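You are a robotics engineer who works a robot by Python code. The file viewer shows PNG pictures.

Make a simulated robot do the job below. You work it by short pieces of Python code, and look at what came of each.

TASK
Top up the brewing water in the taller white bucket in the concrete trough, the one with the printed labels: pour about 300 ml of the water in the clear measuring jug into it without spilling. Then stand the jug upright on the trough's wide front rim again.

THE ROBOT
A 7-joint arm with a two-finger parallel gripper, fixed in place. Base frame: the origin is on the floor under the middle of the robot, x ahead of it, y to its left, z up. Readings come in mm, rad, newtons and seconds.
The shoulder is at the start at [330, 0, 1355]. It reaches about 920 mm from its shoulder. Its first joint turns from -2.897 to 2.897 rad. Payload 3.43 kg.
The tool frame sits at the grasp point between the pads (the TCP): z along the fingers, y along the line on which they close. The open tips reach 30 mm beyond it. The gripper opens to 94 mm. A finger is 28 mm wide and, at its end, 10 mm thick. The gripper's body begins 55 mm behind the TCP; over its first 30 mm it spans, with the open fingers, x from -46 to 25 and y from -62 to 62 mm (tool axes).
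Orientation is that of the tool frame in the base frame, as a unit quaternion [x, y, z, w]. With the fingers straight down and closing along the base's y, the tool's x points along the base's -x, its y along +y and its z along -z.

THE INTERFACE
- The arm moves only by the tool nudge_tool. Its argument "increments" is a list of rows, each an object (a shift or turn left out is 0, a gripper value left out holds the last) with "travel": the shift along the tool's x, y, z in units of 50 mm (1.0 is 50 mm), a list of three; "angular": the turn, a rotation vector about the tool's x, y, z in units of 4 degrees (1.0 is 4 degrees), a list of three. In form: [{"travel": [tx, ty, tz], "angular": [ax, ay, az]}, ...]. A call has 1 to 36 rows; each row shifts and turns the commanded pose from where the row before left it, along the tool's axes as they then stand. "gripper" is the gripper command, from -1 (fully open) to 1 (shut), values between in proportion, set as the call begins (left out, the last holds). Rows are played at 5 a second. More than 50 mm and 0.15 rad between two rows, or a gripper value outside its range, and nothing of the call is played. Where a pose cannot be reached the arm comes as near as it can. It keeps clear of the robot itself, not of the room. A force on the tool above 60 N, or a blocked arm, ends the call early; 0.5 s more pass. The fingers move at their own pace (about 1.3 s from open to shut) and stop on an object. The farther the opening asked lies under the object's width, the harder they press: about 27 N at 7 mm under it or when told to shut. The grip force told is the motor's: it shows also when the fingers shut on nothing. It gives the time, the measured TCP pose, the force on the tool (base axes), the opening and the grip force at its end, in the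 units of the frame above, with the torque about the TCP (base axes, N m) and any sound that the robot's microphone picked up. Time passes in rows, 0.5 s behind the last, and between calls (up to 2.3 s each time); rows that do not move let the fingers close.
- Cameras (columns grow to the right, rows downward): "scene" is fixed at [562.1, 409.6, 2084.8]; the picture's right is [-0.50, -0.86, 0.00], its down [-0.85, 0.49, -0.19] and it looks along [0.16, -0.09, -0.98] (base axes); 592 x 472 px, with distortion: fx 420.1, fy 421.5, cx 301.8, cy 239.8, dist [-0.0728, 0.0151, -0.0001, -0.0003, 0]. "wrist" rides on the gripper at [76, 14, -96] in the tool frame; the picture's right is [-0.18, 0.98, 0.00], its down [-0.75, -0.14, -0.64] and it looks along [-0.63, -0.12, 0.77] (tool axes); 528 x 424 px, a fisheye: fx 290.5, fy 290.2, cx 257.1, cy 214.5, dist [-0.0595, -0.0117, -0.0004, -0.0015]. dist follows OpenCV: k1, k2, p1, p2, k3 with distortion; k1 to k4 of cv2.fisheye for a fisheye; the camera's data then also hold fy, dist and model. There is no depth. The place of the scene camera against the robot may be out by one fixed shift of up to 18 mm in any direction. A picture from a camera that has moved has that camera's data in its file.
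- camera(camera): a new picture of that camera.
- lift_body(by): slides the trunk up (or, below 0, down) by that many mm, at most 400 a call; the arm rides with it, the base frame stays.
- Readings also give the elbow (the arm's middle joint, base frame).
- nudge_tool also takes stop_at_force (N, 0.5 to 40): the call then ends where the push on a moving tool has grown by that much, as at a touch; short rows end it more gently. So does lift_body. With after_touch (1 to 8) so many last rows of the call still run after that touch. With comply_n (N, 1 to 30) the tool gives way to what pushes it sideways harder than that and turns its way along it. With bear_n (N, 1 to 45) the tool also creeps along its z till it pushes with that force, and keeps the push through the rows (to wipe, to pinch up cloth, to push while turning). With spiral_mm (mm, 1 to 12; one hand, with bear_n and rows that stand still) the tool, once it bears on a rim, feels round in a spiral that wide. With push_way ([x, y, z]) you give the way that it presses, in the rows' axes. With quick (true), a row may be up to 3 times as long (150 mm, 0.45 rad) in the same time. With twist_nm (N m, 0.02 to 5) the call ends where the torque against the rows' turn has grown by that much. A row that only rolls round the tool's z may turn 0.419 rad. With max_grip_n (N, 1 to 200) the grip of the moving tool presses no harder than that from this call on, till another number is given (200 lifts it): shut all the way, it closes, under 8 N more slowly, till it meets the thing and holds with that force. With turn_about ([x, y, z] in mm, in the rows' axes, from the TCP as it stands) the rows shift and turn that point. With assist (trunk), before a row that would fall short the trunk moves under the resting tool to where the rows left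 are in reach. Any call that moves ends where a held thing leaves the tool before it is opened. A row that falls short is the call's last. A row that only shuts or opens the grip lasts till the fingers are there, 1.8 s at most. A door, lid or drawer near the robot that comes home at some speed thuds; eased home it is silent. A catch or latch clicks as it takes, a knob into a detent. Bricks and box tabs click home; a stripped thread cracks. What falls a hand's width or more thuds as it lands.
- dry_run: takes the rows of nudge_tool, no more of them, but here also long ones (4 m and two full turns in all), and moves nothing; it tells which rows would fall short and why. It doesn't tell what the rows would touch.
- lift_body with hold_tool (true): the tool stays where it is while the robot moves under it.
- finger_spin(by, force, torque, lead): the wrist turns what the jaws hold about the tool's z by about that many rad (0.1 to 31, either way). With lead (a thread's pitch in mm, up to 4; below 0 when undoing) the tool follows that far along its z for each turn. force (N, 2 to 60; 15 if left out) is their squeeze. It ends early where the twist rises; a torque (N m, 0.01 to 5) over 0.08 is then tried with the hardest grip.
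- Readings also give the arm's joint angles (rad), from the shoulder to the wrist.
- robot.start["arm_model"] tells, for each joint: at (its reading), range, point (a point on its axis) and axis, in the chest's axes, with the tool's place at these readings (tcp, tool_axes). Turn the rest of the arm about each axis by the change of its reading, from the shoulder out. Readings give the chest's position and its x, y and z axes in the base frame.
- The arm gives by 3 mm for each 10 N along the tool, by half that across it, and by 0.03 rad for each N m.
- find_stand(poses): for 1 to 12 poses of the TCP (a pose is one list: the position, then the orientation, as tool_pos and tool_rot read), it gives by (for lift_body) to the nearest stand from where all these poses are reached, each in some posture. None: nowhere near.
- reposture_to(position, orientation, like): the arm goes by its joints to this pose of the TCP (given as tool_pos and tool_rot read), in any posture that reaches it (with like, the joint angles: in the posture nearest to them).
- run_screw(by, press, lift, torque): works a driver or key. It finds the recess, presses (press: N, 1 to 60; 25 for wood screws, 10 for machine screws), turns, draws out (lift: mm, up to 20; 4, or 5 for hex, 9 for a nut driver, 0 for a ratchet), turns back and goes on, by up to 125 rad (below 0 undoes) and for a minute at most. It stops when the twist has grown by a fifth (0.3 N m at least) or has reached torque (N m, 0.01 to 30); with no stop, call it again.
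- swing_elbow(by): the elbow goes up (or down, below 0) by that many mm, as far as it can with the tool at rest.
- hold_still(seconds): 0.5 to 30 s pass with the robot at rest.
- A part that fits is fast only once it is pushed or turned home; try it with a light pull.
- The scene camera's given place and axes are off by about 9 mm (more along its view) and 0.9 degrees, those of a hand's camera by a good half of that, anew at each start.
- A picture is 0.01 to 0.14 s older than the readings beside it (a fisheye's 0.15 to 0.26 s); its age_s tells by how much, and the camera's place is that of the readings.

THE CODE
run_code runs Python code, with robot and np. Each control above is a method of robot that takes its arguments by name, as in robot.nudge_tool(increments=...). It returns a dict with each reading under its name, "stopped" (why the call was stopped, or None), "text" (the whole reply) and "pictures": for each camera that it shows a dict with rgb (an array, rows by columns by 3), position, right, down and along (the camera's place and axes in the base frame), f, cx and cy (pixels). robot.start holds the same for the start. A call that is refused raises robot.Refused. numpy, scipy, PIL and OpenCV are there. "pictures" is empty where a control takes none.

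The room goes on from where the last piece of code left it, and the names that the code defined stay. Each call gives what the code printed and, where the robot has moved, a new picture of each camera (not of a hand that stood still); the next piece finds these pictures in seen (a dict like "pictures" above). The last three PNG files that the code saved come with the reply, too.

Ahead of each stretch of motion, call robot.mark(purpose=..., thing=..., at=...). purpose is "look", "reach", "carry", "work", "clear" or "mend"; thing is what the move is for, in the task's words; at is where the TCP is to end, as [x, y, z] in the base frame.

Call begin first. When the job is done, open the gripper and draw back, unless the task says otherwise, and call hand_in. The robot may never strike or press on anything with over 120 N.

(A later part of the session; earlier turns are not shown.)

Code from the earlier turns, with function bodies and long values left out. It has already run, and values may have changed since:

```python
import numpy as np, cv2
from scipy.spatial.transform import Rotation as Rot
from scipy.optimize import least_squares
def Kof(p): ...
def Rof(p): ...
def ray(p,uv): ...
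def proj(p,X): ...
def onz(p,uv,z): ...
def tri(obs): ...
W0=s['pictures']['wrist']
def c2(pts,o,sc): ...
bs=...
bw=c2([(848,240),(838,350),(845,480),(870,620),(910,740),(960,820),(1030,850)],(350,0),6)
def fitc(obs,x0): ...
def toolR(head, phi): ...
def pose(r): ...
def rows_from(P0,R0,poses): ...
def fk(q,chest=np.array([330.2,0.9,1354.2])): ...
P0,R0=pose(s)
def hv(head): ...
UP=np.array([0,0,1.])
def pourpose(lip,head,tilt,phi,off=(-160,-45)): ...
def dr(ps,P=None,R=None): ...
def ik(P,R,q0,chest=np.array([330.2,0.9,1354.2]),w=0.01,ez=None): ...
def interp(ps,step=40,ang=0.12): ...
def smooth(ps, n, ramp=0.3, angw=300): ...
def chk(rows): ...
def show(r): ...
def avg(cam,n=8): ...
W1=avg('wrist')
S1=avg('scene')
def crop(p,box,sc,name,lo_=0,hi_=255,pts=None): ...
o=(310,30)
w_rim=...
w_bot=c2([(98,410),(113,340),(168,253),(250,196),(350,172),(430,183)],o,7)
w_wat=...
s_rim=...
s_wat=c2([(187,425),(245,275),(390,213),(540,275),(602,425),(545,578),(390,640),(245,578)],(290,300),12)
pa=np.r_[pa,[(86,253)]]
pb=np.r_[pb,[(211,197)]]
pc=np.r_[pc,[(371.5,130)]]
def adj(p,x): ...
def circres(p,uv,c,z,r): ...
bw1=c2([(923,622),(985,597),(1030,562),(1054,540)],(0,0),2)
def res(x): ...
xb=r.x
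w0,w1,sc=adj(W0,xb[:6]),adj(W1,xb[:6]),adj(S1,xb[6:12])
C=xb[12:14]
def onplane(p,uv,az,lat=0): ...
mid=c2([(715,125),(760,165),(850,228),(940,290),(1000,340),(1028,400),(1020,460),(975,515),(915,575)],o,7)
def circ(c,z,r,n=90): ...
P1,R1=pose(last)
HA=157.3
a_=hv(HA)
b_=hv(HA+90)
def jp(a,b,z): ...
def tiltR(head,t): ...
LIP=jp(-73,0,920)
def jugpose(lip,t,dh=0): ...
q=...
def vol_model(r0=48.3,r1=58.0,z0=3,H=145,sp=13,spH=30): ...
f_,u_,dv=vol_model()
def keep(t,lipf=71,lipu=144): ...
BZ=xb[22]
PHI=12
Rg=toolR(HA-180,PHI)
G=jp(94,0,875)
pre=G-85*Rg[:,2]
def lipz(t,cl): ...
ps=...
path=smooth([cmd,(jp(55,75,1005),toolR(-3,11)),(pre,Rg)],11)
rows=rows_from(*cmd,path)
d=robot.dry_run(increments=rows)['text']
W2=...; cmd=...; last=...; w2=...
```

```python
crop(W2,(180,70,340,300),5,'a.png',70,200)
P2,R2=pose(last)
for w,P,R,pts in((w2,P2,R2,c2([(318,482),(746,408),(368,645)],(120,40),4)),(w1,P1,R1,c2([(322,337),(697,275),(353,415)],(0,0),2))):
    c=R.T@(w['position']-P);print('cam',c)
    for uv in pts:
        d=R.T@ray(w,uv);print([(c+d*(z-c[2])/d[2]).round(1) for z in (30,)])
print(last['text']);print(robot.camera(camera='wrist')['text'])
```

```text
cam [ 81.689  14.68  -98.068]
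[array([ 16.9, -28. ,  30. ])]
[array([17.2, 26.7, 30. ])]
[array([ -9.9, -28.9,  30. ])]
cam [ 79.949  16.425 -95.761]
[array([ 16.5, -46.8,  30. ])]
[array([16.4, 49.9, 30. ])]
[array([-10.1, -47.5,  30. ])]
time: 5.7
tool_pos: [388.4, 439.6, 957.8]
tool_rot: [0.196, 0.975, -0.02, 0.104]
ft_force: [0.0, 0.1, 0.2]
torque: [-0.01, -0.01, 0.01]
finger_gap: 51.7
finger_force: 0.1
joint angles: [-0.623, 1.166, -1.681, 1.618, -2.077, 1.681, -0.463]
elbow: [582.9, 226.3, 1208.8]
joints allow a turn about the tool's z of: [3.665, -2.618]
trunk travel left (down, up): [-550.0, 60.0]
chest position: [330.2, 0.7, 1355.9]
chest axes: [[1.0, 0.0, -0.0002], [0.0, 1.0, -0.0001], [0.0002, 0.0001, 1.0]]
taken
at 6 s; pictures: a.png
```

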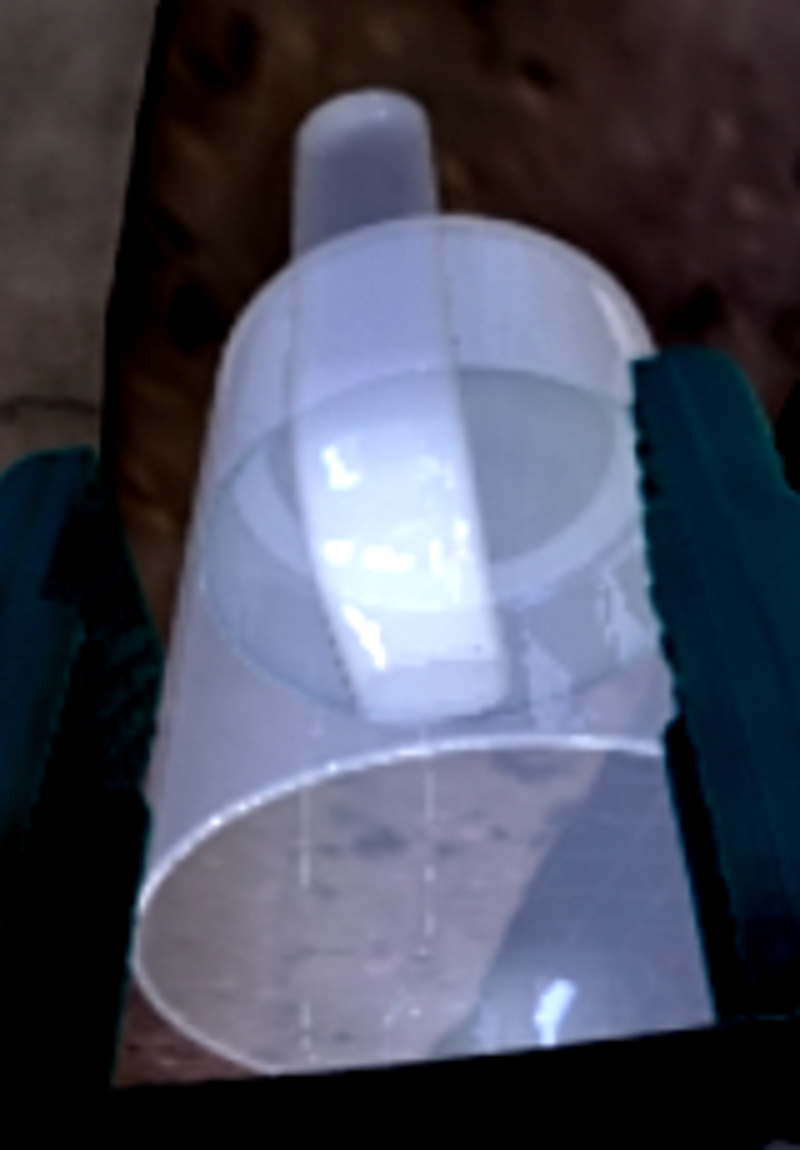

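```python
o2=(180,70)
v_rim=c2([(140,930),(160,885),(220,827),(300,782),(400,752),(500,741),(600,742),(660,750),(150,985),(200,1035),(270,1070)],o2,5)
v_bot=c2([(228,352),(260,295),(330,245),(400,220),(460,215),(540,232),(600,272),(645,335)],o2,5)
v_wat=c2([(203,560),(215,490),(260,432),(330,392),(490,368),(560,378),(625,405),(215,620),(270,675),(340,708),(530,708),(620,668)],o2,5)
v_hl=c2([(295,160),(293,250),(292,400)],o2,5); v_hr=c2([(432,140),(441,220),(458,380)],o2,5)
v_tl=c2([(318,575),(355,700)],o2,5); v_tr=c2([(490,565),(507,690)],o2,5)
Rn=R0.T@Rof(W0);cn=np.array([76.3,13.9,-97.0])
def fing(x):
    c=cn+Rn@x[:3];R=Rn@Rot.from_rotvec(x[3:6]).as_matrix();out=[]
    for pts in(c2([(318,482),(746,408),(368,645)],(120,40),4),c2([(322,337),(697,275),(353,415)],(0,0),2)):
        d=ray(W0,pts)@Rof(W0)@R.T;X=c+d*((30-c[2])/d[:,2])[:,None]
        out+=[(X[0,1]+X[1,1])/2/.5,((X[0,0]+X[1,0])/2+X[2,0])/2/1.5]
    return np.array(out)
def res2(x):
    w0,w1,w2,sc=adj(W0,x[:6]),adj(W1,x[:6]),adj(W2,x[:6]),adj(S1,x[6:12]);c=x[12:14];zr,rr,zw,rw,zb,rb=x[14:20];X=x[24:].reshape(-1,3)
    e=[(proj(w1,X)-pa).ravel()/.5,(proj(w0,X)-pb).ravel()/.5,np.nan_to_num(proj(sc,X)-pc).ravel()/.4,
       x[:3]/3,x[3:6]/.005,x[6:9]/10,x[9:12]/.009,fing(x[:6]),
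       circres(w1,w_rim,c,zr,rr)/.8,circres(sc,s_rim,c,zr,rr)/.4,circres(w1,w_wat,c,zw,rw)/.8,circres(sc,s_wat,c,zw,rw)/.8,circres(w1,w_bot,c,zb,rb)/1.,[(zb-X[:13,2].mean()-1)/1.],
       circres(w2,v_rim,c,zr,rr)/.8,circres(w2,v_wat,c,zw,rw)/.8,circres(w2,v_bot,c,zb,rb)/1.,
       circres(sc,bs,x[20:22],x[22],x[23])/1.,circres(w0,bw,x[20:22],x[22],x[23]-6)/2,circres(w1,bw1,x[20:22],x[22],x[23])/3]
    return np.concatenate(e)
r=least_squares(res2,xb,loss='soft_l1');xc=r.x
print('wrist',xc[:6],'scene',xc[6:12]);print('jug',xc[12:20],'bucket',xc[20:24],'rim z',xc[24:].reshape(-1,3)[:13,2].mean(),r.fun.std(),fing(xc[:6]))
w0,w1,w2,sc=adj(W0,xc[:6]),adj(W1,xc[:6]),adj(W2,xc[:6]),adj(S1,xc[6:12]);C=xc[12:14]
def ona(p,uv,a):
    d=np.atleast_2d(ray(p,uv));c=np.r_[C,0]+a*a_;t=((c-p['position'])@a_)/(d@a_);X=p['position']+d*t[:,None]
    return np.c_[(X-c)@b_,X[:,2]]
print('left',ona(w2,v_hl,95),'right',ona(w2,v_hr,95))
for uv in (v_tl,v_tr):
    X=onz(w2,uv,912)-np.r_[C,0];print('top',X@a_,X@b_)
print(onplane(w1,mid,HA+1).round(1).tolist())
print('tool from camera',W2['position']-Rof(W2)@Rn.T@cn)
```

```text
wrist [ 0.332 -0.491 -3.823  0.     0.002 -0.002] scene [-3.273  7.1   -2.531 -0.002 -0.006  0.007]
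jug [490.159 396.256 923.415  58.756 834.055  51.243 778.327  49.085] bucket [ 620.295  629.09  1006.482  152.988] rim z 777.0211460500376 0.6359286379364469 [ 0.042  0.486 -0.512  0.335]
left [[ 12.293 827.361]
 [ 12.231 855.658]
 [ 11.939 892.029]] right [[-10.45  828.755]
 [-10.151 854.387]
 [ -9.673 893.574]]
top [82.346 56.86 ] [11.334 11.688]
top [79.44  54.275] [-10.083  -9.263]
[[94.4, 805.0], [92.9, 823.1], [93.5, 852.3], [94.8, 877.8], [94.8, 894.5], [90.1, 906.7], [81.8, 913.4], [70.3, 914.5], [56.9, 914.3]]
tool from camera [386.919 440.428 958.25 ]
at 6 s; pictures: none, as the robot has not moved
```

```python
BC=xc[20:22];BZ=xc[22];LIP=jp(-73,0,923)
G=jp(94,1,877)
path=smooth([cmd,(G,Rg)],7,ramp=.45)
rows=rows_from(*cmd,path)+[{}]*3
robot.mark(purpose='reach',thing='the clear measuring jug',at=G.tolist())
last=robot.nudge_tool(increments=rows);show(last);cmd=(G,Rg);F0=np.array(last['ft_force']);T0=np.array(last['torque'])
W3=avg('wrist',4)
if last['stopped'] is None and np.linalg.norm(F0)<2:
    last=robot.nudge_tool(increments=[{}],gripper=1);show(last)
    W4=avg('wrist',6)
    crop(W3,(150,40,370,300),4,'a.png',40,220);crop(W4,(150,40,370,300),4,'b.png',40,220)
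print(G)
```

```text
time: 7.8
tool_pos: [403.3, 430.6, 877.4]
tool_rot: [0.196, 0.975, -0.021, 0.104]
ft_force: [-0.8, 0.4, -0.2]
mean force: [-0.1, 0.16, -0.48]
torque: [-0.02, -0.01, 0.04]
finger_gap: 51.7
finger_force: 0.0
joint angles: [-0.6, 1.08, -1.784, 1.497, -2.168, 1.531, -0.524]
elbow: [575.7, 212.1, 1174.6]
joints allow a turn about the tool's z of: [4.014, -2.618]
trunk travel left (down, up): [-550.0, 60.0]
chest position: [330.2, 0.7, 1355.9]
chest axes: [[1.0, 0.0, -0.0001], [0.0, 1.0, -0.0001], [0.0001, 0.0001, 1.0]]
time: 9.2
tool_pos: [403.0, 430.4, 877.4]
tool_rot: [0.196, 0.975, -0.02, 0.104]
ft_force: [-1.2, -1.5, 1.3]
mean force: [-0.2, -0.18, 0.62]
torque: [-0.1, 0.05, -0.01]
finger_gap: 26.6
finger_force: 27.1
joint angles: [-0.6, 1.08, -1.785, 1.497, -2.168, 1.532, -0.524]
elbow: [575.7, 212.1, 1174.6]
joints allow a turn about the tool's z of: [4.014, -2.618]
trunk travel left (down, up): [-550.0, 60.0]
chest position: [330.1, 0.6, 1355.9]
chest axes: [[1.0, 0.0, -0.0001], [0.0, 1.0, -0.0001], [0.0001, 0.0001, 1.0]]
[403.054 431.609 877.   ]
at 9 s; pictures: scene, wrist, a.png, b.png
```

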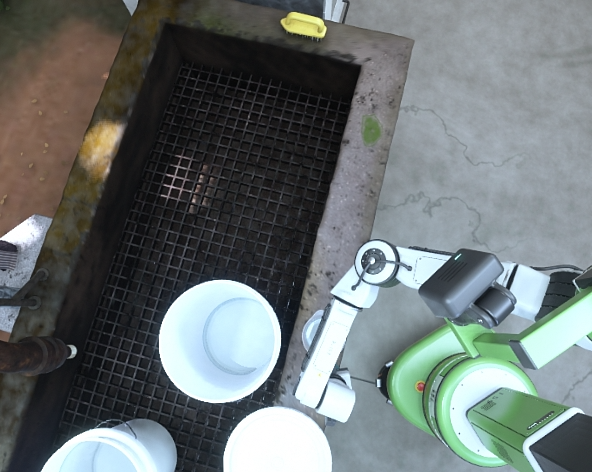

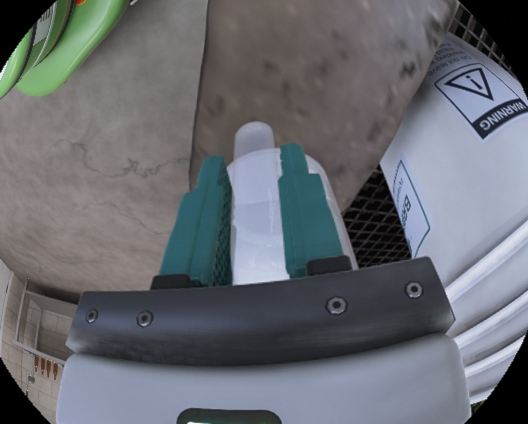

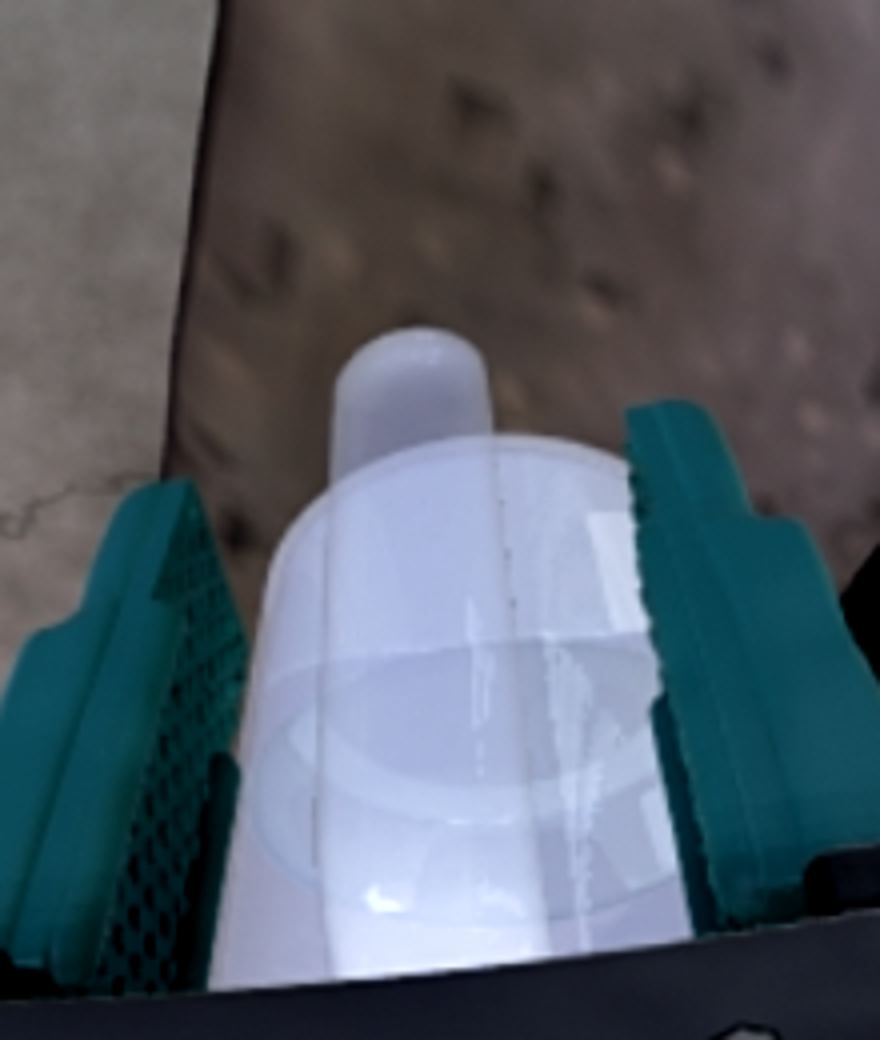

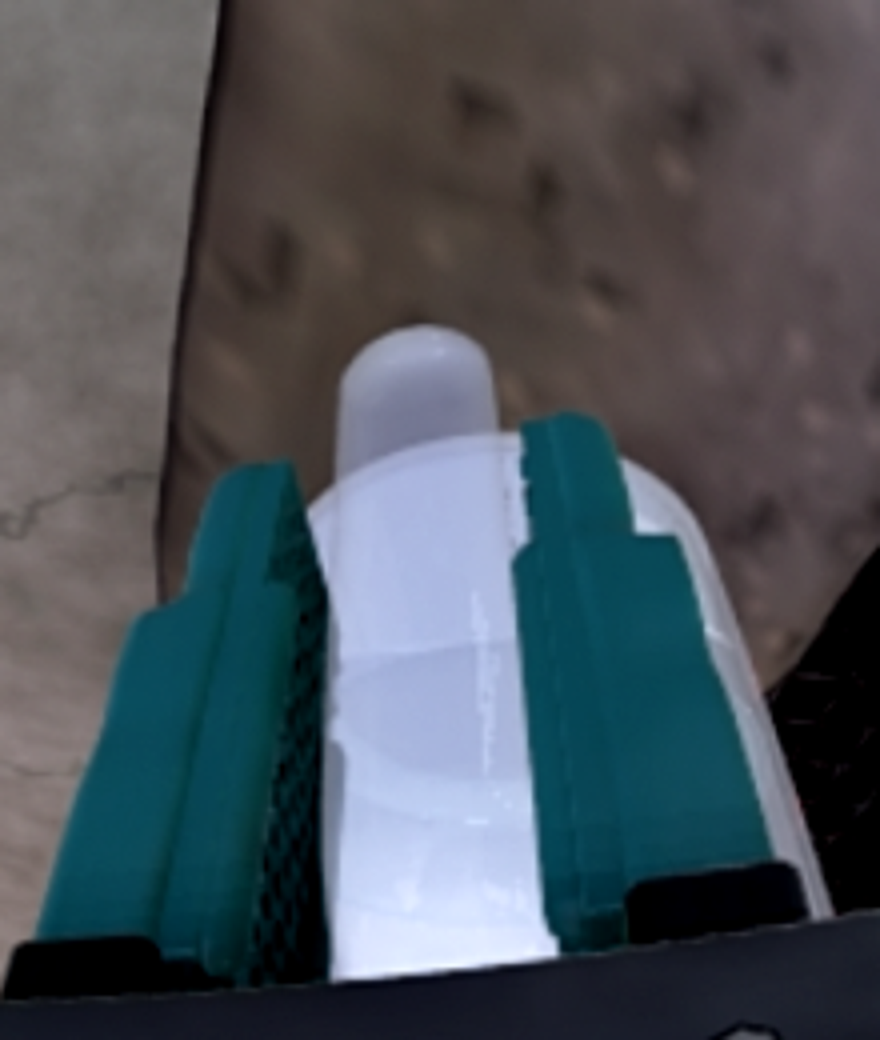

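```python
Gm,Rm=pose(last)
tgt=(G+[0,0,20],Rg)
rows=rows_from(*cmd,smooth([cmd,tgt],5,ramp=.5))+[{}]*5
robot.mark(purpose='carry',thing='the clear measuring jug',at=tgt[0].tolist())
last=robot.nudge_tool(increments=rows);show(last);cmd=tgt
W5=avg('wrist',6);crop(W5,(150,40,370,300),4,'a.png',40,220)
```

```text
time: 11.3
tool_pos: [401.0, 432.7, 898.7]
tool_rot: [0.196, 0.975, -0.02, 0.103]
ft_force: [1.1, -0.5, -3.9]
mean force: [0.64, -0.52, -3.26]
torque: [0.03, 0.11, -0.01]
finger_gap: 26.6
finger_force: 27.4
joint angles: [-0.593, 1.103, -1.759, 1.545, -2.145, 1.574, -0.51]
elbow: [580.0, 212.1, 1181.0]
joints allow a turn about the tool's z of: [4.014, -2.618]
trunk travel left (down, up): [-550.0, 60.0]
chest position: [329.6, 0.0, 1354.5]
chest axes: [[1.0, 0.0, -0.0002], [0.0, 1.0, -0.0002], [0.0002, 0.0002, 1.0]]
at 11 s; pictures: scene, wrist, a.png
```

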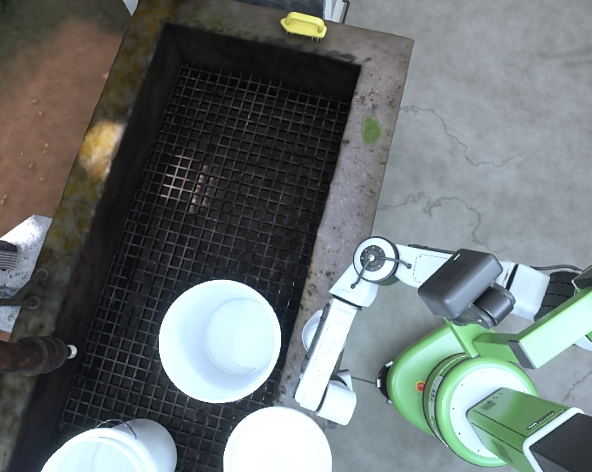

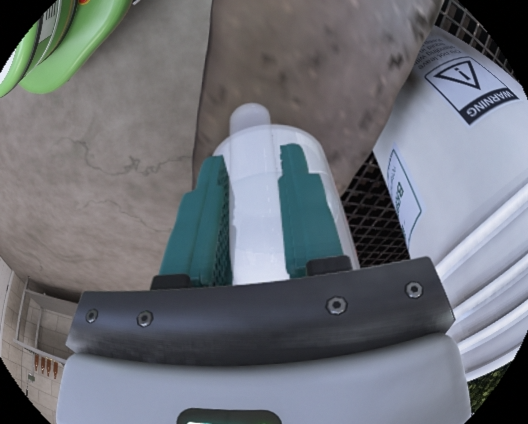

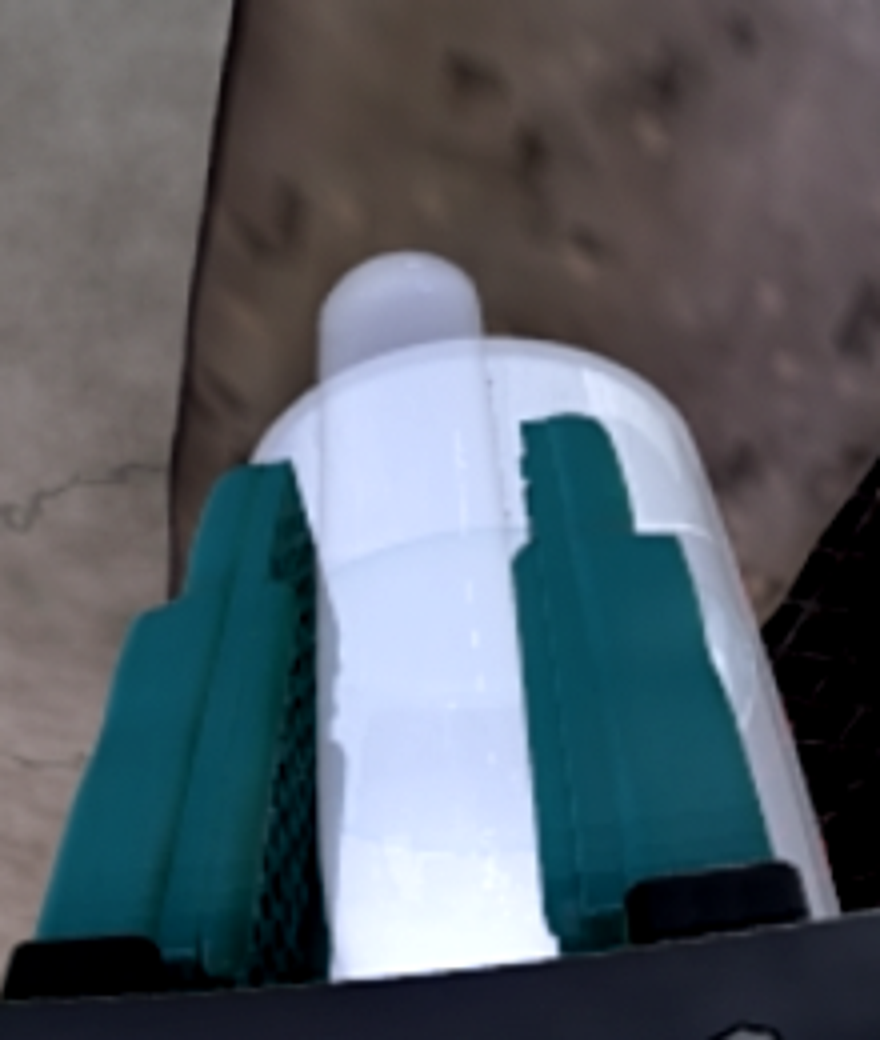

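```python
crop(W4,(200,90,380,300),5,'a.png',120,235);crop(W5,(200,90,380,300),5,'b.png',120,245)
cT=cn+Rn@xc[:3];RT=Rn@Rot.from_rotvec(xc[3:6]).as_matrix()
def tray(uv): return np.atleast_2d(ray(W0,uv))@Rof(W0)@RT.T
def tx(uv,x): d=tray(uv);return (cT+d*((x-cT[0])/d[:,0])[:,None]).round(1)
print(cT)
for x in (14,20,25):
    print(x,tx([(81,292),(67,343),(430,257),(455,319),(250,283),(250,364),(62,365),(455,338)],x).tolist())
print('lip',tx(c2([(515,570),(545,935),(290,595),(245,975),(522,425),(290,463),(678,537),(140,615)],(150,40),4),14).tolist())
crop(W2,(110,130,410,310),4,'c.png',10,120)
```

```text
[ 79.02   14.745 -99.618]
14 [[14.0, -63.4, -50.9], [14.0, -61.5, -73.3], [14.0, 55.4, -51.7], [14.0, 55.1, -74.2], [14.0, 0.8, -50.3], [14.0, 1.1, -75.3], [14.0, -61.0, -82.3], [14.0, 53.2, -79.7]]
20 [[20.0, -56.2, -55.4], [20.0, -54.4, -75.7], [20.0, 51.6, -56.1], [20.0, 51.4, -76.6], [20.0, 2.1, -54.9], [20.0, 2.4, -77.6], [20.0, -54.0, -83.9], [20.0, 49.6, -81.5]]
25 [[25.0, -50.1, -59.1], [25.0, -48.6, -77.8], [25.0, 48.5, -59.8], [25.0, 48.3, -78.5], [25.0, 3.2, -58.7], [25.0, 3.4, -79.4], [25.0, -48.2, -85.2], [25.0, 46.7, -83.0]]
lip [[14.0, 11.5, -1.9], [14.0, 11.1, -48.3], [14.0, -12.1, -0.1], [14.0, -11.0, -49.1], [14.0, 14.5, 30.4], [14.0, -15.2, 30.5], [14.0, 28.6, 0.0], [14.0, -29.3, 1.0]]
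at 11 s; pictures: a.png, b.png, c.png
```

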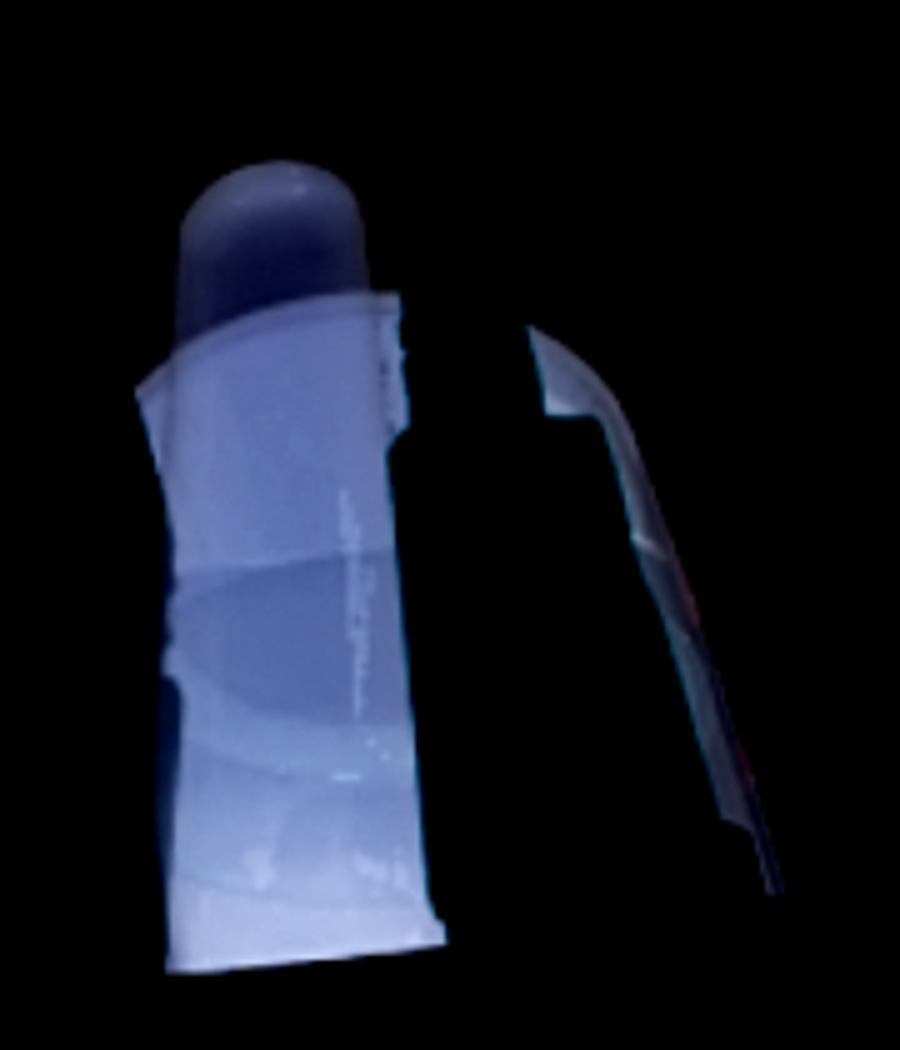

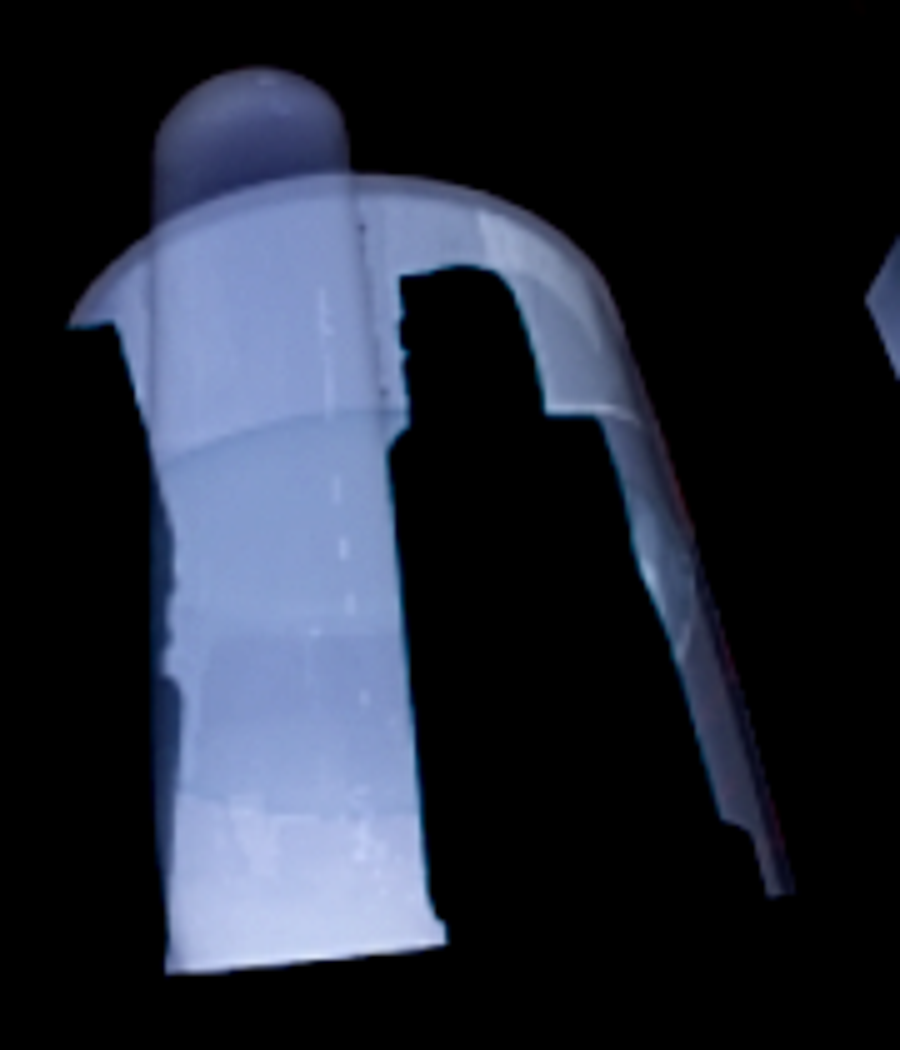

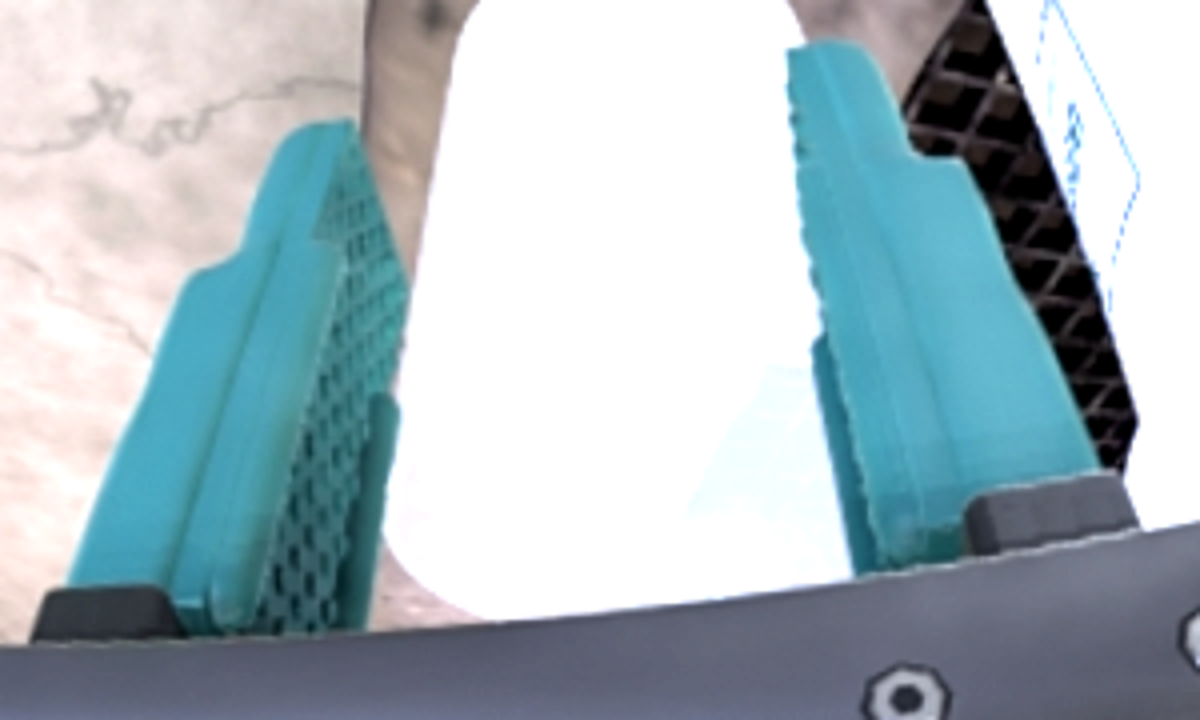

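```python
PIV=np.array([-12,0,-33.])
pw=cmd[0]+cmd[1]@PIV
def aboutpiv(phi): R=toolR(HA-180,phi);return pw-R@PIV,R
n=10;t=(np.arange(n)+.5)/n;u=np.cumsum(np.sin(np.pi*t));u/=u[-1]
path=[aboutpiv(12+22*x) for x in u]
rows=rows_from(*cmd,path)+[{}]*5
d=robot.dry_run(increments=rows)['text'];print(d)
if d.startswith('every'):
    robot.mark(purpose='mend',thing='the clear measuring jug',at=path[-1][0].tolist())
    last=robot.nudge_tool(increments=rows);show(last);cmd=path[-1];print(cmd[0])
    W6=avg('wrist',6);crop(W6,(150,10,390,300),4,'a.png',40,255)
```

```text
every row is in reach
time: 14.4
tool_pos: [416.0, 425.4, 897.0]
tool_rot: [0.19, 0.938, -0.059, 0.283]
ft_force: [0.5, 0.2, -6.5]
mean force: [-0.01, 0.09, -5.32]
torque: [0.21, 0.45, 0.01]
finger_gap: 26.6
finger_force: 27.1
joint angles: [-0.81, 1.187, -1.874, 1.396, -2.149, 1.766, -0.398]
elbow: [538.3, 269.9, 1207.0]
joints allow a turn about the tool's z of: [3.491, -2.618]
trunk travel left (down, up): [-550.0, 60.0]
chest position: [330.5, 0.0, 1355.4]
chest axes: [[1.0, 0.0, -0.0002], [0.0, 1.0, -0.0002], [0.0002, 0.0002, 1.0]]
[415.399 426.445 897.705]
at 14 s; pictures: scene, wrist, a.png
```

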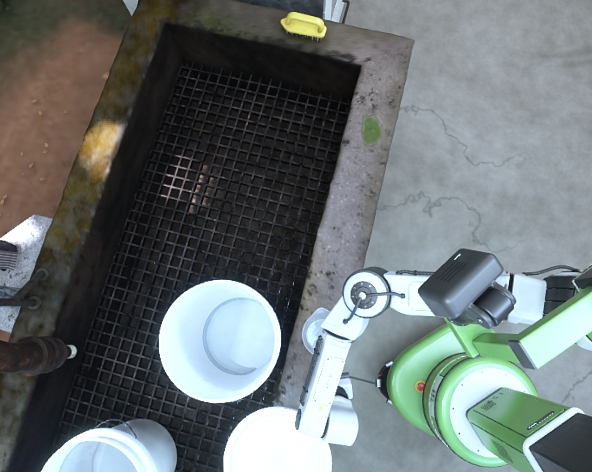

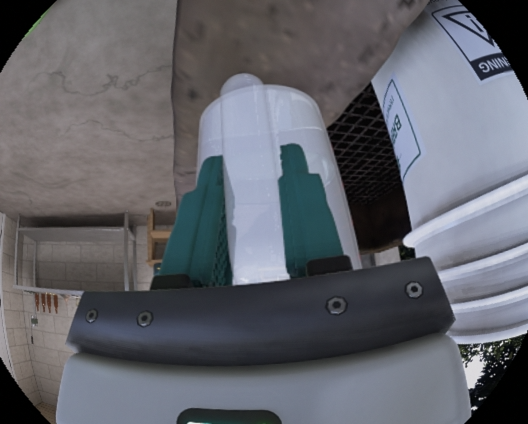

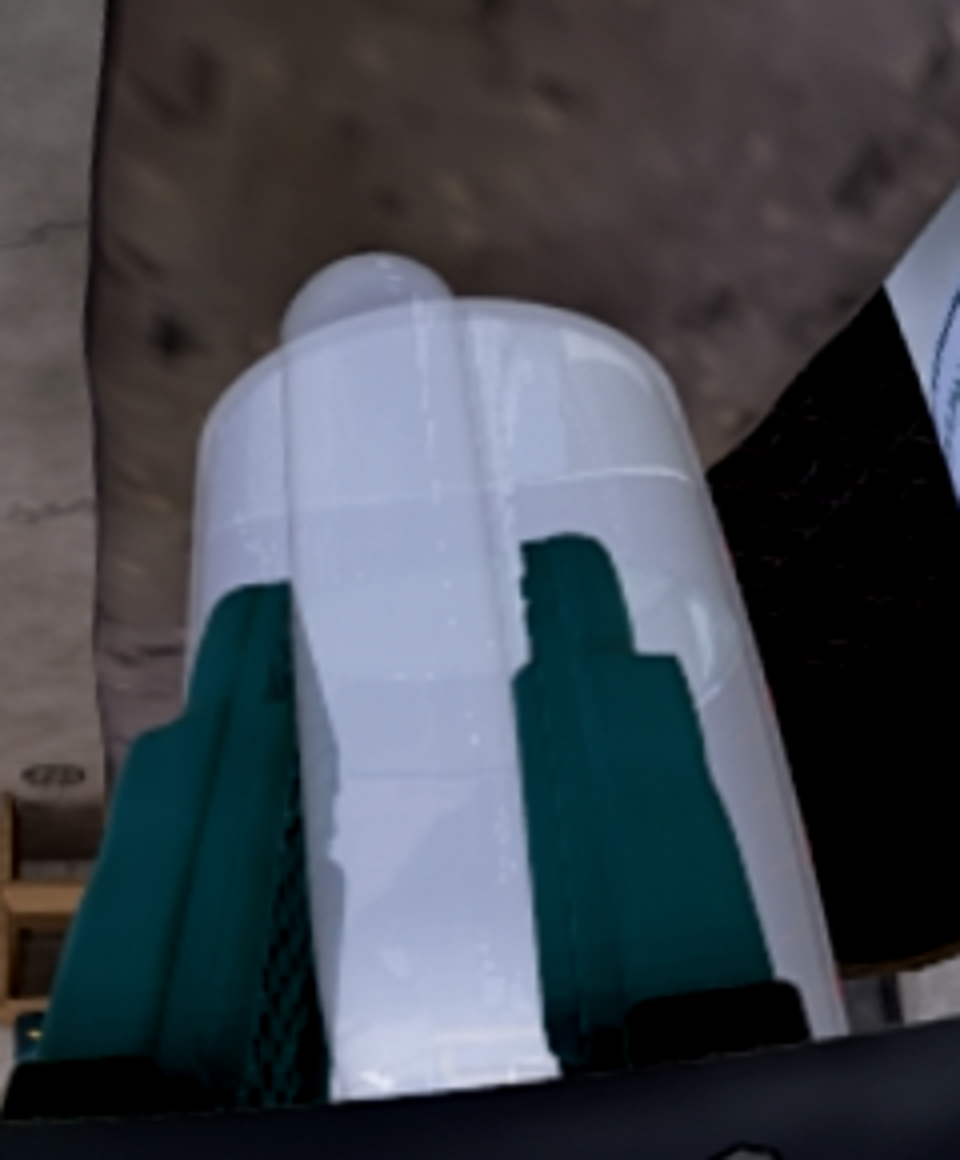

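```python
# jug frame: origin at the base's middle, x toward the spout, z up
H_=145.1;RB=49.1;RR=58.8
J0R=np.array([-a_,np.cross(UP,-a_),UP]).T;J0P=np.r_[C,778.3]
def jring(z,r,t0=0,t1=360,n=181): t=np.radians(np.linspace(t0,t1,n));return np.c_[r*np.cos(t),r*np.sin(t),np.full(n,z)]
def dcurve(uv,curve):
    a=curve[:-1];b=curve[1:];ab=b-a
    out=[]
    for p_ in np.atleast_2d(uv):
        t=np.clip(((p_-a)*ab).sum(1)/(ab*ab).sum(1),0,1);dd=p_-(a+ab*t[:,None]);i=np.argmin((dd**2).sum(1))
        out.append(np.linalg.norm(dd[i])*np.sign(ab[i,0]*dd[i,1]-ab[i,1]*dd[i,0]))
    return np.array(out)
def sil(w,P,R,side):
    c=R.T@(w['position']-P);out=[]
    for z in np.linspace(3,H_,20):
        r=RB+(RR-RB)*z/H_;rc=RB+(RR-RB)*c[2]/H_;d=np.hypot(c[0],c[1]);an=np.arctan2(c[1],c[0])+side*np.arccos(rc/d)
        out.append([r*np.cos(an),r*np.sin(an),z])
    return proj(w,np.array(out)@R.T+P)
w3=adj(W3,xc[:6])
tips={2:c2([(370,90)],o2,5)[0],3:c2([(420,327)],(150,40),4)[0],6:c2([(375,252)],(150,10),4)[0]}
tipX,e=tri([(w2,tips[2]),(w3,tips[3]),(w1,c2([(705,108)],o,7)[0])]);print(J0R.T@(tipX-J0P),e);TIP=J0R.T@(tipX-J0P)
def fitjug(W,tip,bot,sl,sr,hl,hr,P,R,extra=None):
    w=adj(W,xc[:6])
    def pr(x): return P+x[:3],Rot.from_rotvec(x[3:6]).as_matrix()@R
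    def rs(x):
        p,r=pr(x);T=lambda X:proj(w,np.array(X)@r.T+p)
        e=[(T(TIP)-tip)*[.5,1.5],dcurve(bot,T(jring(0,RB,90,270))),dcurve(sl,sil(w,p,r,1)),dcurve(sr,sil(w,p,r,-1)),
           dcurve(hl,T([[-95,-12.2,z] for z in range(20,130,5)])),dcurve(hr,T([[-95,10.1,z] for z in range(20,130,5)]))]
        if extra: e.append(extra(p,r))
        return np.concatenate(e)
    q=least_squares(rs,np.zeros(6),x_scale=[1,1,1,.01,.01,.01]);return (*pr(q.x),q.fun)
def toolof(W):
    R=Rof(W)@Rn.T;return W['position']-R@cn,R
def rep(p,r,W):
    Pt,Rt=toolof(W)
    print('base',p,'tilt fwd',np.degrees(np.arcsin(r[:,2]@hv(np.degrees(np.arctan2(r[1,0],r[0,0]))))).round(2),'roll',np.degrees(np.arcsin(r[2,1])).round(2),'head',np.degrees(np.arctan2(r[1,0],r[0,0])).round(1),'TCP in jug',r.T@(Pt-p),'rel phi',np.degrees(np.arctan2(r[:,0]@Rt[:,2],-r[:,2]@Rt[:,2])).round(2))
o6=(150,10)
F6=dict(tip=tips[6],bot=c2([(208,420),(240,378),(280,348),(350,315),(420,299),(470,296),(540,303),(600,322),(650,352)],o6,4),sl=c2([(194,500),(188,600),(185,680)],o6,4),sr=c2([(695,440),(740,570),(790,760),(845,1010)],o6,4),hl=c2([(282,340),(289,480),(293,570)],o6,4),hr=c2([(460,315),(478,450),(500,600)],o6,4))
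p6,r6,e=fitjug(W6,P=J0P+[0,0,20],R=J0R,**F6);print(e.round(1));rep(p6,r6,W6)
o3=(150,40)
p3,r3,e=fitjug(W3,tips[3],c2([(275,555),(300,512),(340,480),(420,445),(500,434),(570,441),(620,458)],o3,4),c2([(260,620),(240,760),(215,950)],o3,4),c2([(735,600),(770,700),(825,890)],o3,4),c2([(333,420),(326,600),(322,750)],o3,4),c2([(492,400),(510,600),(530,780)],o3,4),J0P,J0R);print(e.round(1));rep(p3,r3,W3)
S6=avg('scene',5);sc6=adj(S6,xc[6:12])
crop(S6,(285,290,365,380),10,'a.png',0,255,[('red',proj(sc6,jring(H_,RR)@r6.T+p6)),('lime',proj(sc6,np.array([73,0,H_])@r6.T+p6))])
w6=adj(W6,xc[:6])
crop(W6,(150,10,390,300),4,'b.png',90,230,[('lime',proj(w6,jring(0,RB,n=60)@r6.T+p6)),('blue',proj(w6,circ((p6+56*r6[:,2])[:2],p6[2]+55.7,51.2,60)))])
```

```text
[-93.686  -0.559  24.081] [array([-1.4, -0.2]), array([-2.6, -3. ]), array([0.6, 2.6])]
[-1.3 -0.4 -0.6 -0.5 -0.2  0.6  0.8  0.6  0.  -0.7 -0.7  0.6  1.2  1.4 -0.2 -1.3 -0.8 -0.7 -1.6 -1.2 -0.6  0.5  1.4  1.6]
base [484.982 400.184 797.039] tilt fwd 5.24 roll 0.07 head -23.1 TCP in jug [-82.105  -1.809  92.385] rel phi 38.89
[-0.8  0.4  0.2  0.6  0.1  0.  -0.2 -0.5 -1.   0.8  0.5  0.3 -0.5 -1.1 -0.9 -0.9 -1.  -1.1  0.6  1.5  0.9]
base [485.601 400.158 784.138] tilt fwd 2.93 roll 0.91 head -22.5 TCP in jug [-92.101  -0.643  86.782] rel phi 15.18
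at 14 s; pictures: a.png, b.png
```

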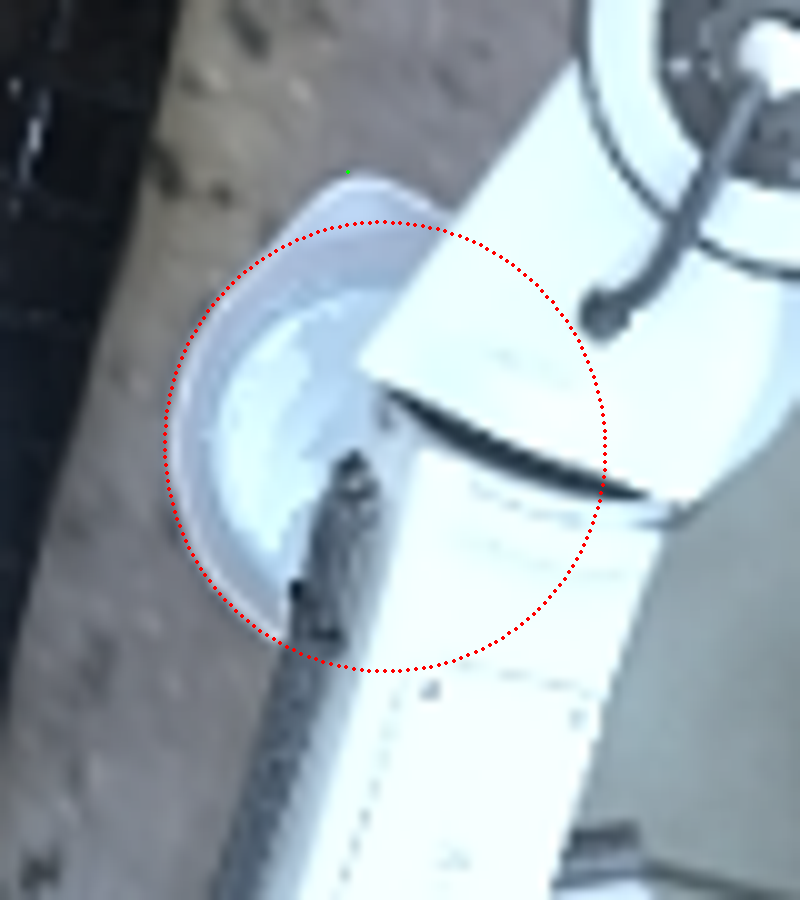

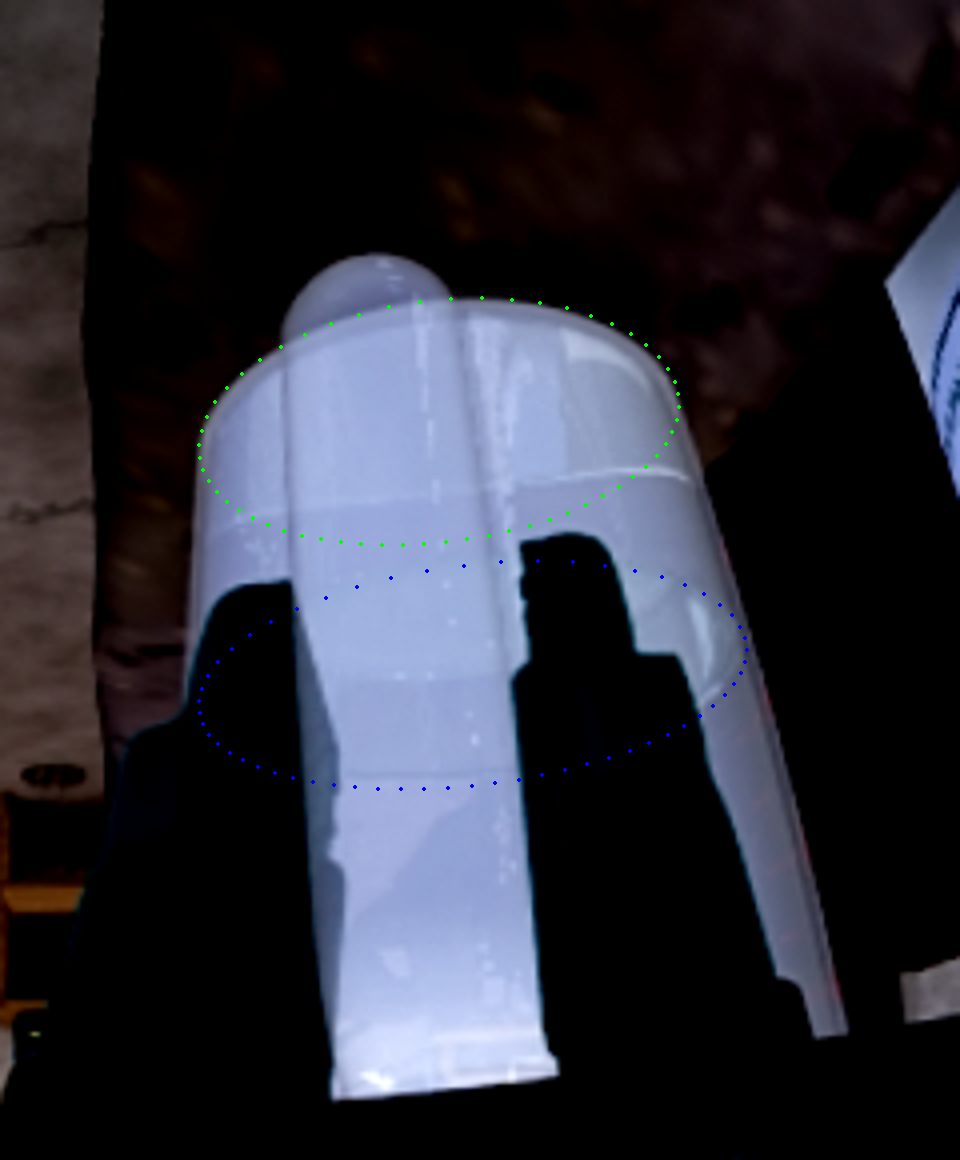

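```python
REL=36.0;TJ=np.array([-80,-1,96.]);HEAD=HA-180
LIPJ=np.array([73,0,H_])
def jugR(head,t):
    h=hv(head);return tiltR(head,t)@np.array([h,np.cross(UP,h),UP]).T
RJT=jugR(0,0).T@toolR(0,REL)
def tool_at(pt,ptj,t,dh):
    R=jugR(HEAD+dh,t);return np.array(pt,float)+R@(TJ-ptj),R@RJT
def jug_of(P,R): r=R@RJT.T;return P-r@TJ,r
cloud=np.concatenate([jring(z,RB+(RR-RB)*z/H_,n=37) for z in np.linspace(0,H_,11)]+[[LIPJ],[[-99,y,z] for y in(-11,11) for z in range(24,130,15)]])
hand=np.array([[x,y,z] for x in(-46,25) for y in(-62,62) for z in(-55,-85)]+[[95,14,-90],[60,14,-80]])
def clear(P,R):
    p,r=jug_of(P,R);X=np.r_[cloud@r.T+p,hand@R.T+P]
    rad=np.linalg.norm(X[:,:2]-BC,axis=1);dr_=np.maximum(0,np.abs(rad-149)-6);dz=np.maximum(0,X[:,2]-BZ)
    return np.hypot(dr_,dz).min()
pj,rj=jug_of(*cmd);print(pj,np.degrees(np.arccos(rj[2,2])))
MID=np.array([0,0,70.]);B0=np.array([RB,0,0.])
c0=pj+rj@MID
def carry(dh1,t1,dh2,lip,xy1=(0,0)):
    ps=[cmd,tool_at(c0+[0,0,110],MID,(t1+2)/2,dh1*.45),tool_at([c0[0]+5+xy1[0],c0[1]+12+xy1[1],BZ+22+70*np.cos(np.radians(t1))+RB*np.sin(np.radians(t1))],MID,t1,dh1),
        tool_at([535,505,BZ+25+70*np.cos(np.radians(t1+8))+RB*np.sin(np.radians(t1+8))],MID,t1+8,dh1),
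        tool_at([lip[0]-12,lip[1]-8,lipz(34,20)],LIPJ,34,(dh1+dh2)/2),tool_at([lip[0],lip[1],lipz(47,18)],LIPJ,47,dh2)]
    return ps
for dh1,t1,dh2 in((20,10,15),(25,10,15),(25,12,20),(30,8,20),(20,14,10),(35,5,20)):
    lip=(648,618)
    ps=carry(dh1,t1,dh2,lip);path=smooth(ps,26)
    path+=[tool_at([lip[0],lip[1],lipz(t,18)],LIPJ,t,dh2) for t in (52,57,62,67,72)]
    print(dh1,t1,dh2,round(min(clear(*x) for x in path),1),dr(path,*cmd))
```

```text
[486.452 397.806 798.972] 1.9999999999999472
20 10 15 25.5 would fall short: row 31 (row 31: the arm would meet the robot's body; short by 12.0 mm and 0.087 rad; another posture of the arm reaches the last pose; with assist the robot looks for a place from which the rows are in reach)
25 10 15 25.4 would fall short: row 31 (row 31: the arm would meet the robot's body; short by 12.0 mm and 0.087 rad; another posture of the arm reaches the last pose; with assist the robot looks for a place from which the rows are in reach)
25 12 20 25.2 would fall short: row 30, 31 (row 30: the arm would meet the robot's body; short by 5.0 mm and 0.035 rad; another posture of the arm reaches the last pose; with assist the robot looks for a place from which the rows are in reach)
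30 8 20 25.5 would fall short: row 30 (row 30: the arm would meet the robot's body; short by 6.0 mm and 0.035 rad; another posture of the arm reaches the last pose; with assist the robot looks for a place from which the rows are in reach)
20 14 10 25.1 would fall short: row 31 (row 31: the arm would meet the robot's body; short by 10.0 mm and 0.07 rad; another posture of the arm reaches the last pose; with assist the robot looks for a place from which the rows are in reach)
35 5 20 25.3 would fall short: row 30, 31 (row 30: the arm would meet the robot's body; short by 5.0 mm and 0.035 rad; another posture of the arm reaches the last pose; with assist the robot looks for a place from which the rows are in reach)
at 14 s; pictures: scene, wrist
```

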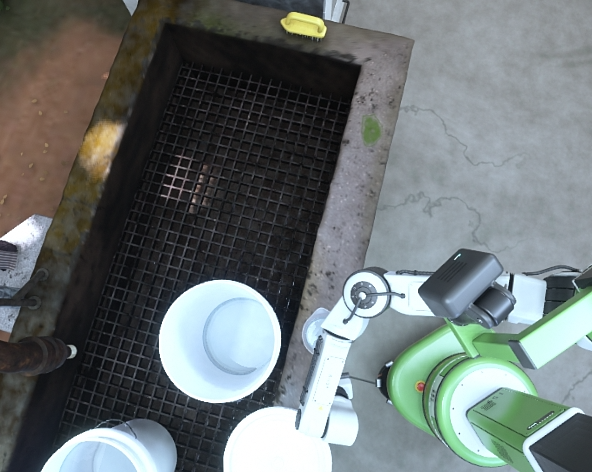

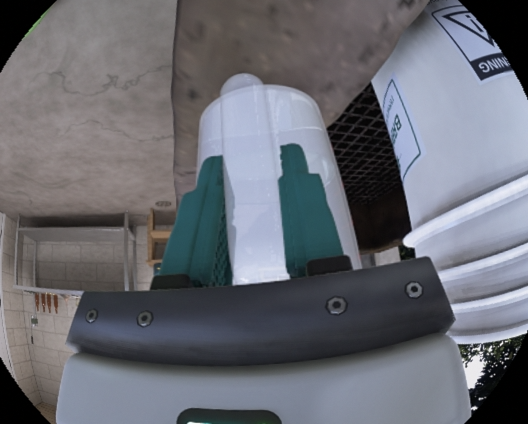

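```python
for dh1,t1,dh2,lip in((20,10,8,(635,600)),(20,10,8,(635,585)),(20,10,14,(635,590)),(20,10,2,(635,595)),(20,10,8,(650,590)),(16,10,8,(620,595)),(20,10,14,(620,590))):
    ps=carry(dh1,t1,dh2,lip);path=smooth(ps,26)
    path+=[tool_at([lip[0],lip[1],lipz(t,12)],LIPJ,t,dh2) for t in (52,57,62,66,69,72,75)]
    q=np.array(last['joint angles'])
    for P,R in path[:-1]: q,e,pts=ik(P,R,q)
    print(dh1,t1,dh2,lip,round(min(clear(*x) for x in path),1),q,pts[3].round(),dr(path,*cmd)[:110])
```

```text
20 10 8 (635, 600) 20.2 [-0.752  1.373 -1.11   0.56  -1.435  1.662 -1.585] [ 575.  276. 1298.] every row is in reach
20 10 8 (635, 585) 19.1 [-0.687  1.346 -1.12   0.686 -1.431  1.659 -1.527] [ 591.  259. 1288.] every row is in reach
20 10 14 (635, 590) 17.3 [-0.716  1.365 -1.136  0.622 -1.415  1.716 -1.643] [ 584.  267. 1294.] every row is in reach
20 10 2 (635, 595) 22.4 [-0.719  1.353 -1.099  0.631 -1.453  1.604 -1.466] [ 583.  267. 1291.] every row is in reach
20 10 8 (650, 590) 25.2 [-0.719  1.372 -1.116  0.573 -1.43   1.675 -1.6  ] [ 584.  268. 1297.] every row is in reach
16 10 8 (620, 595) 13.2 [-0.722  1.345 -1.106  0.673 -1.445  1.649 -1.512] [ 582.  267. 1288.] every row is in reach
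20 10 14 (620, 590) 12.8 [-0.708  1.35  -1.135  0.689 -1.417  1.7   -1.592] [ 585.  265. 1289.] every row is in reach
at 14 s; pictures: scene, wrist
```

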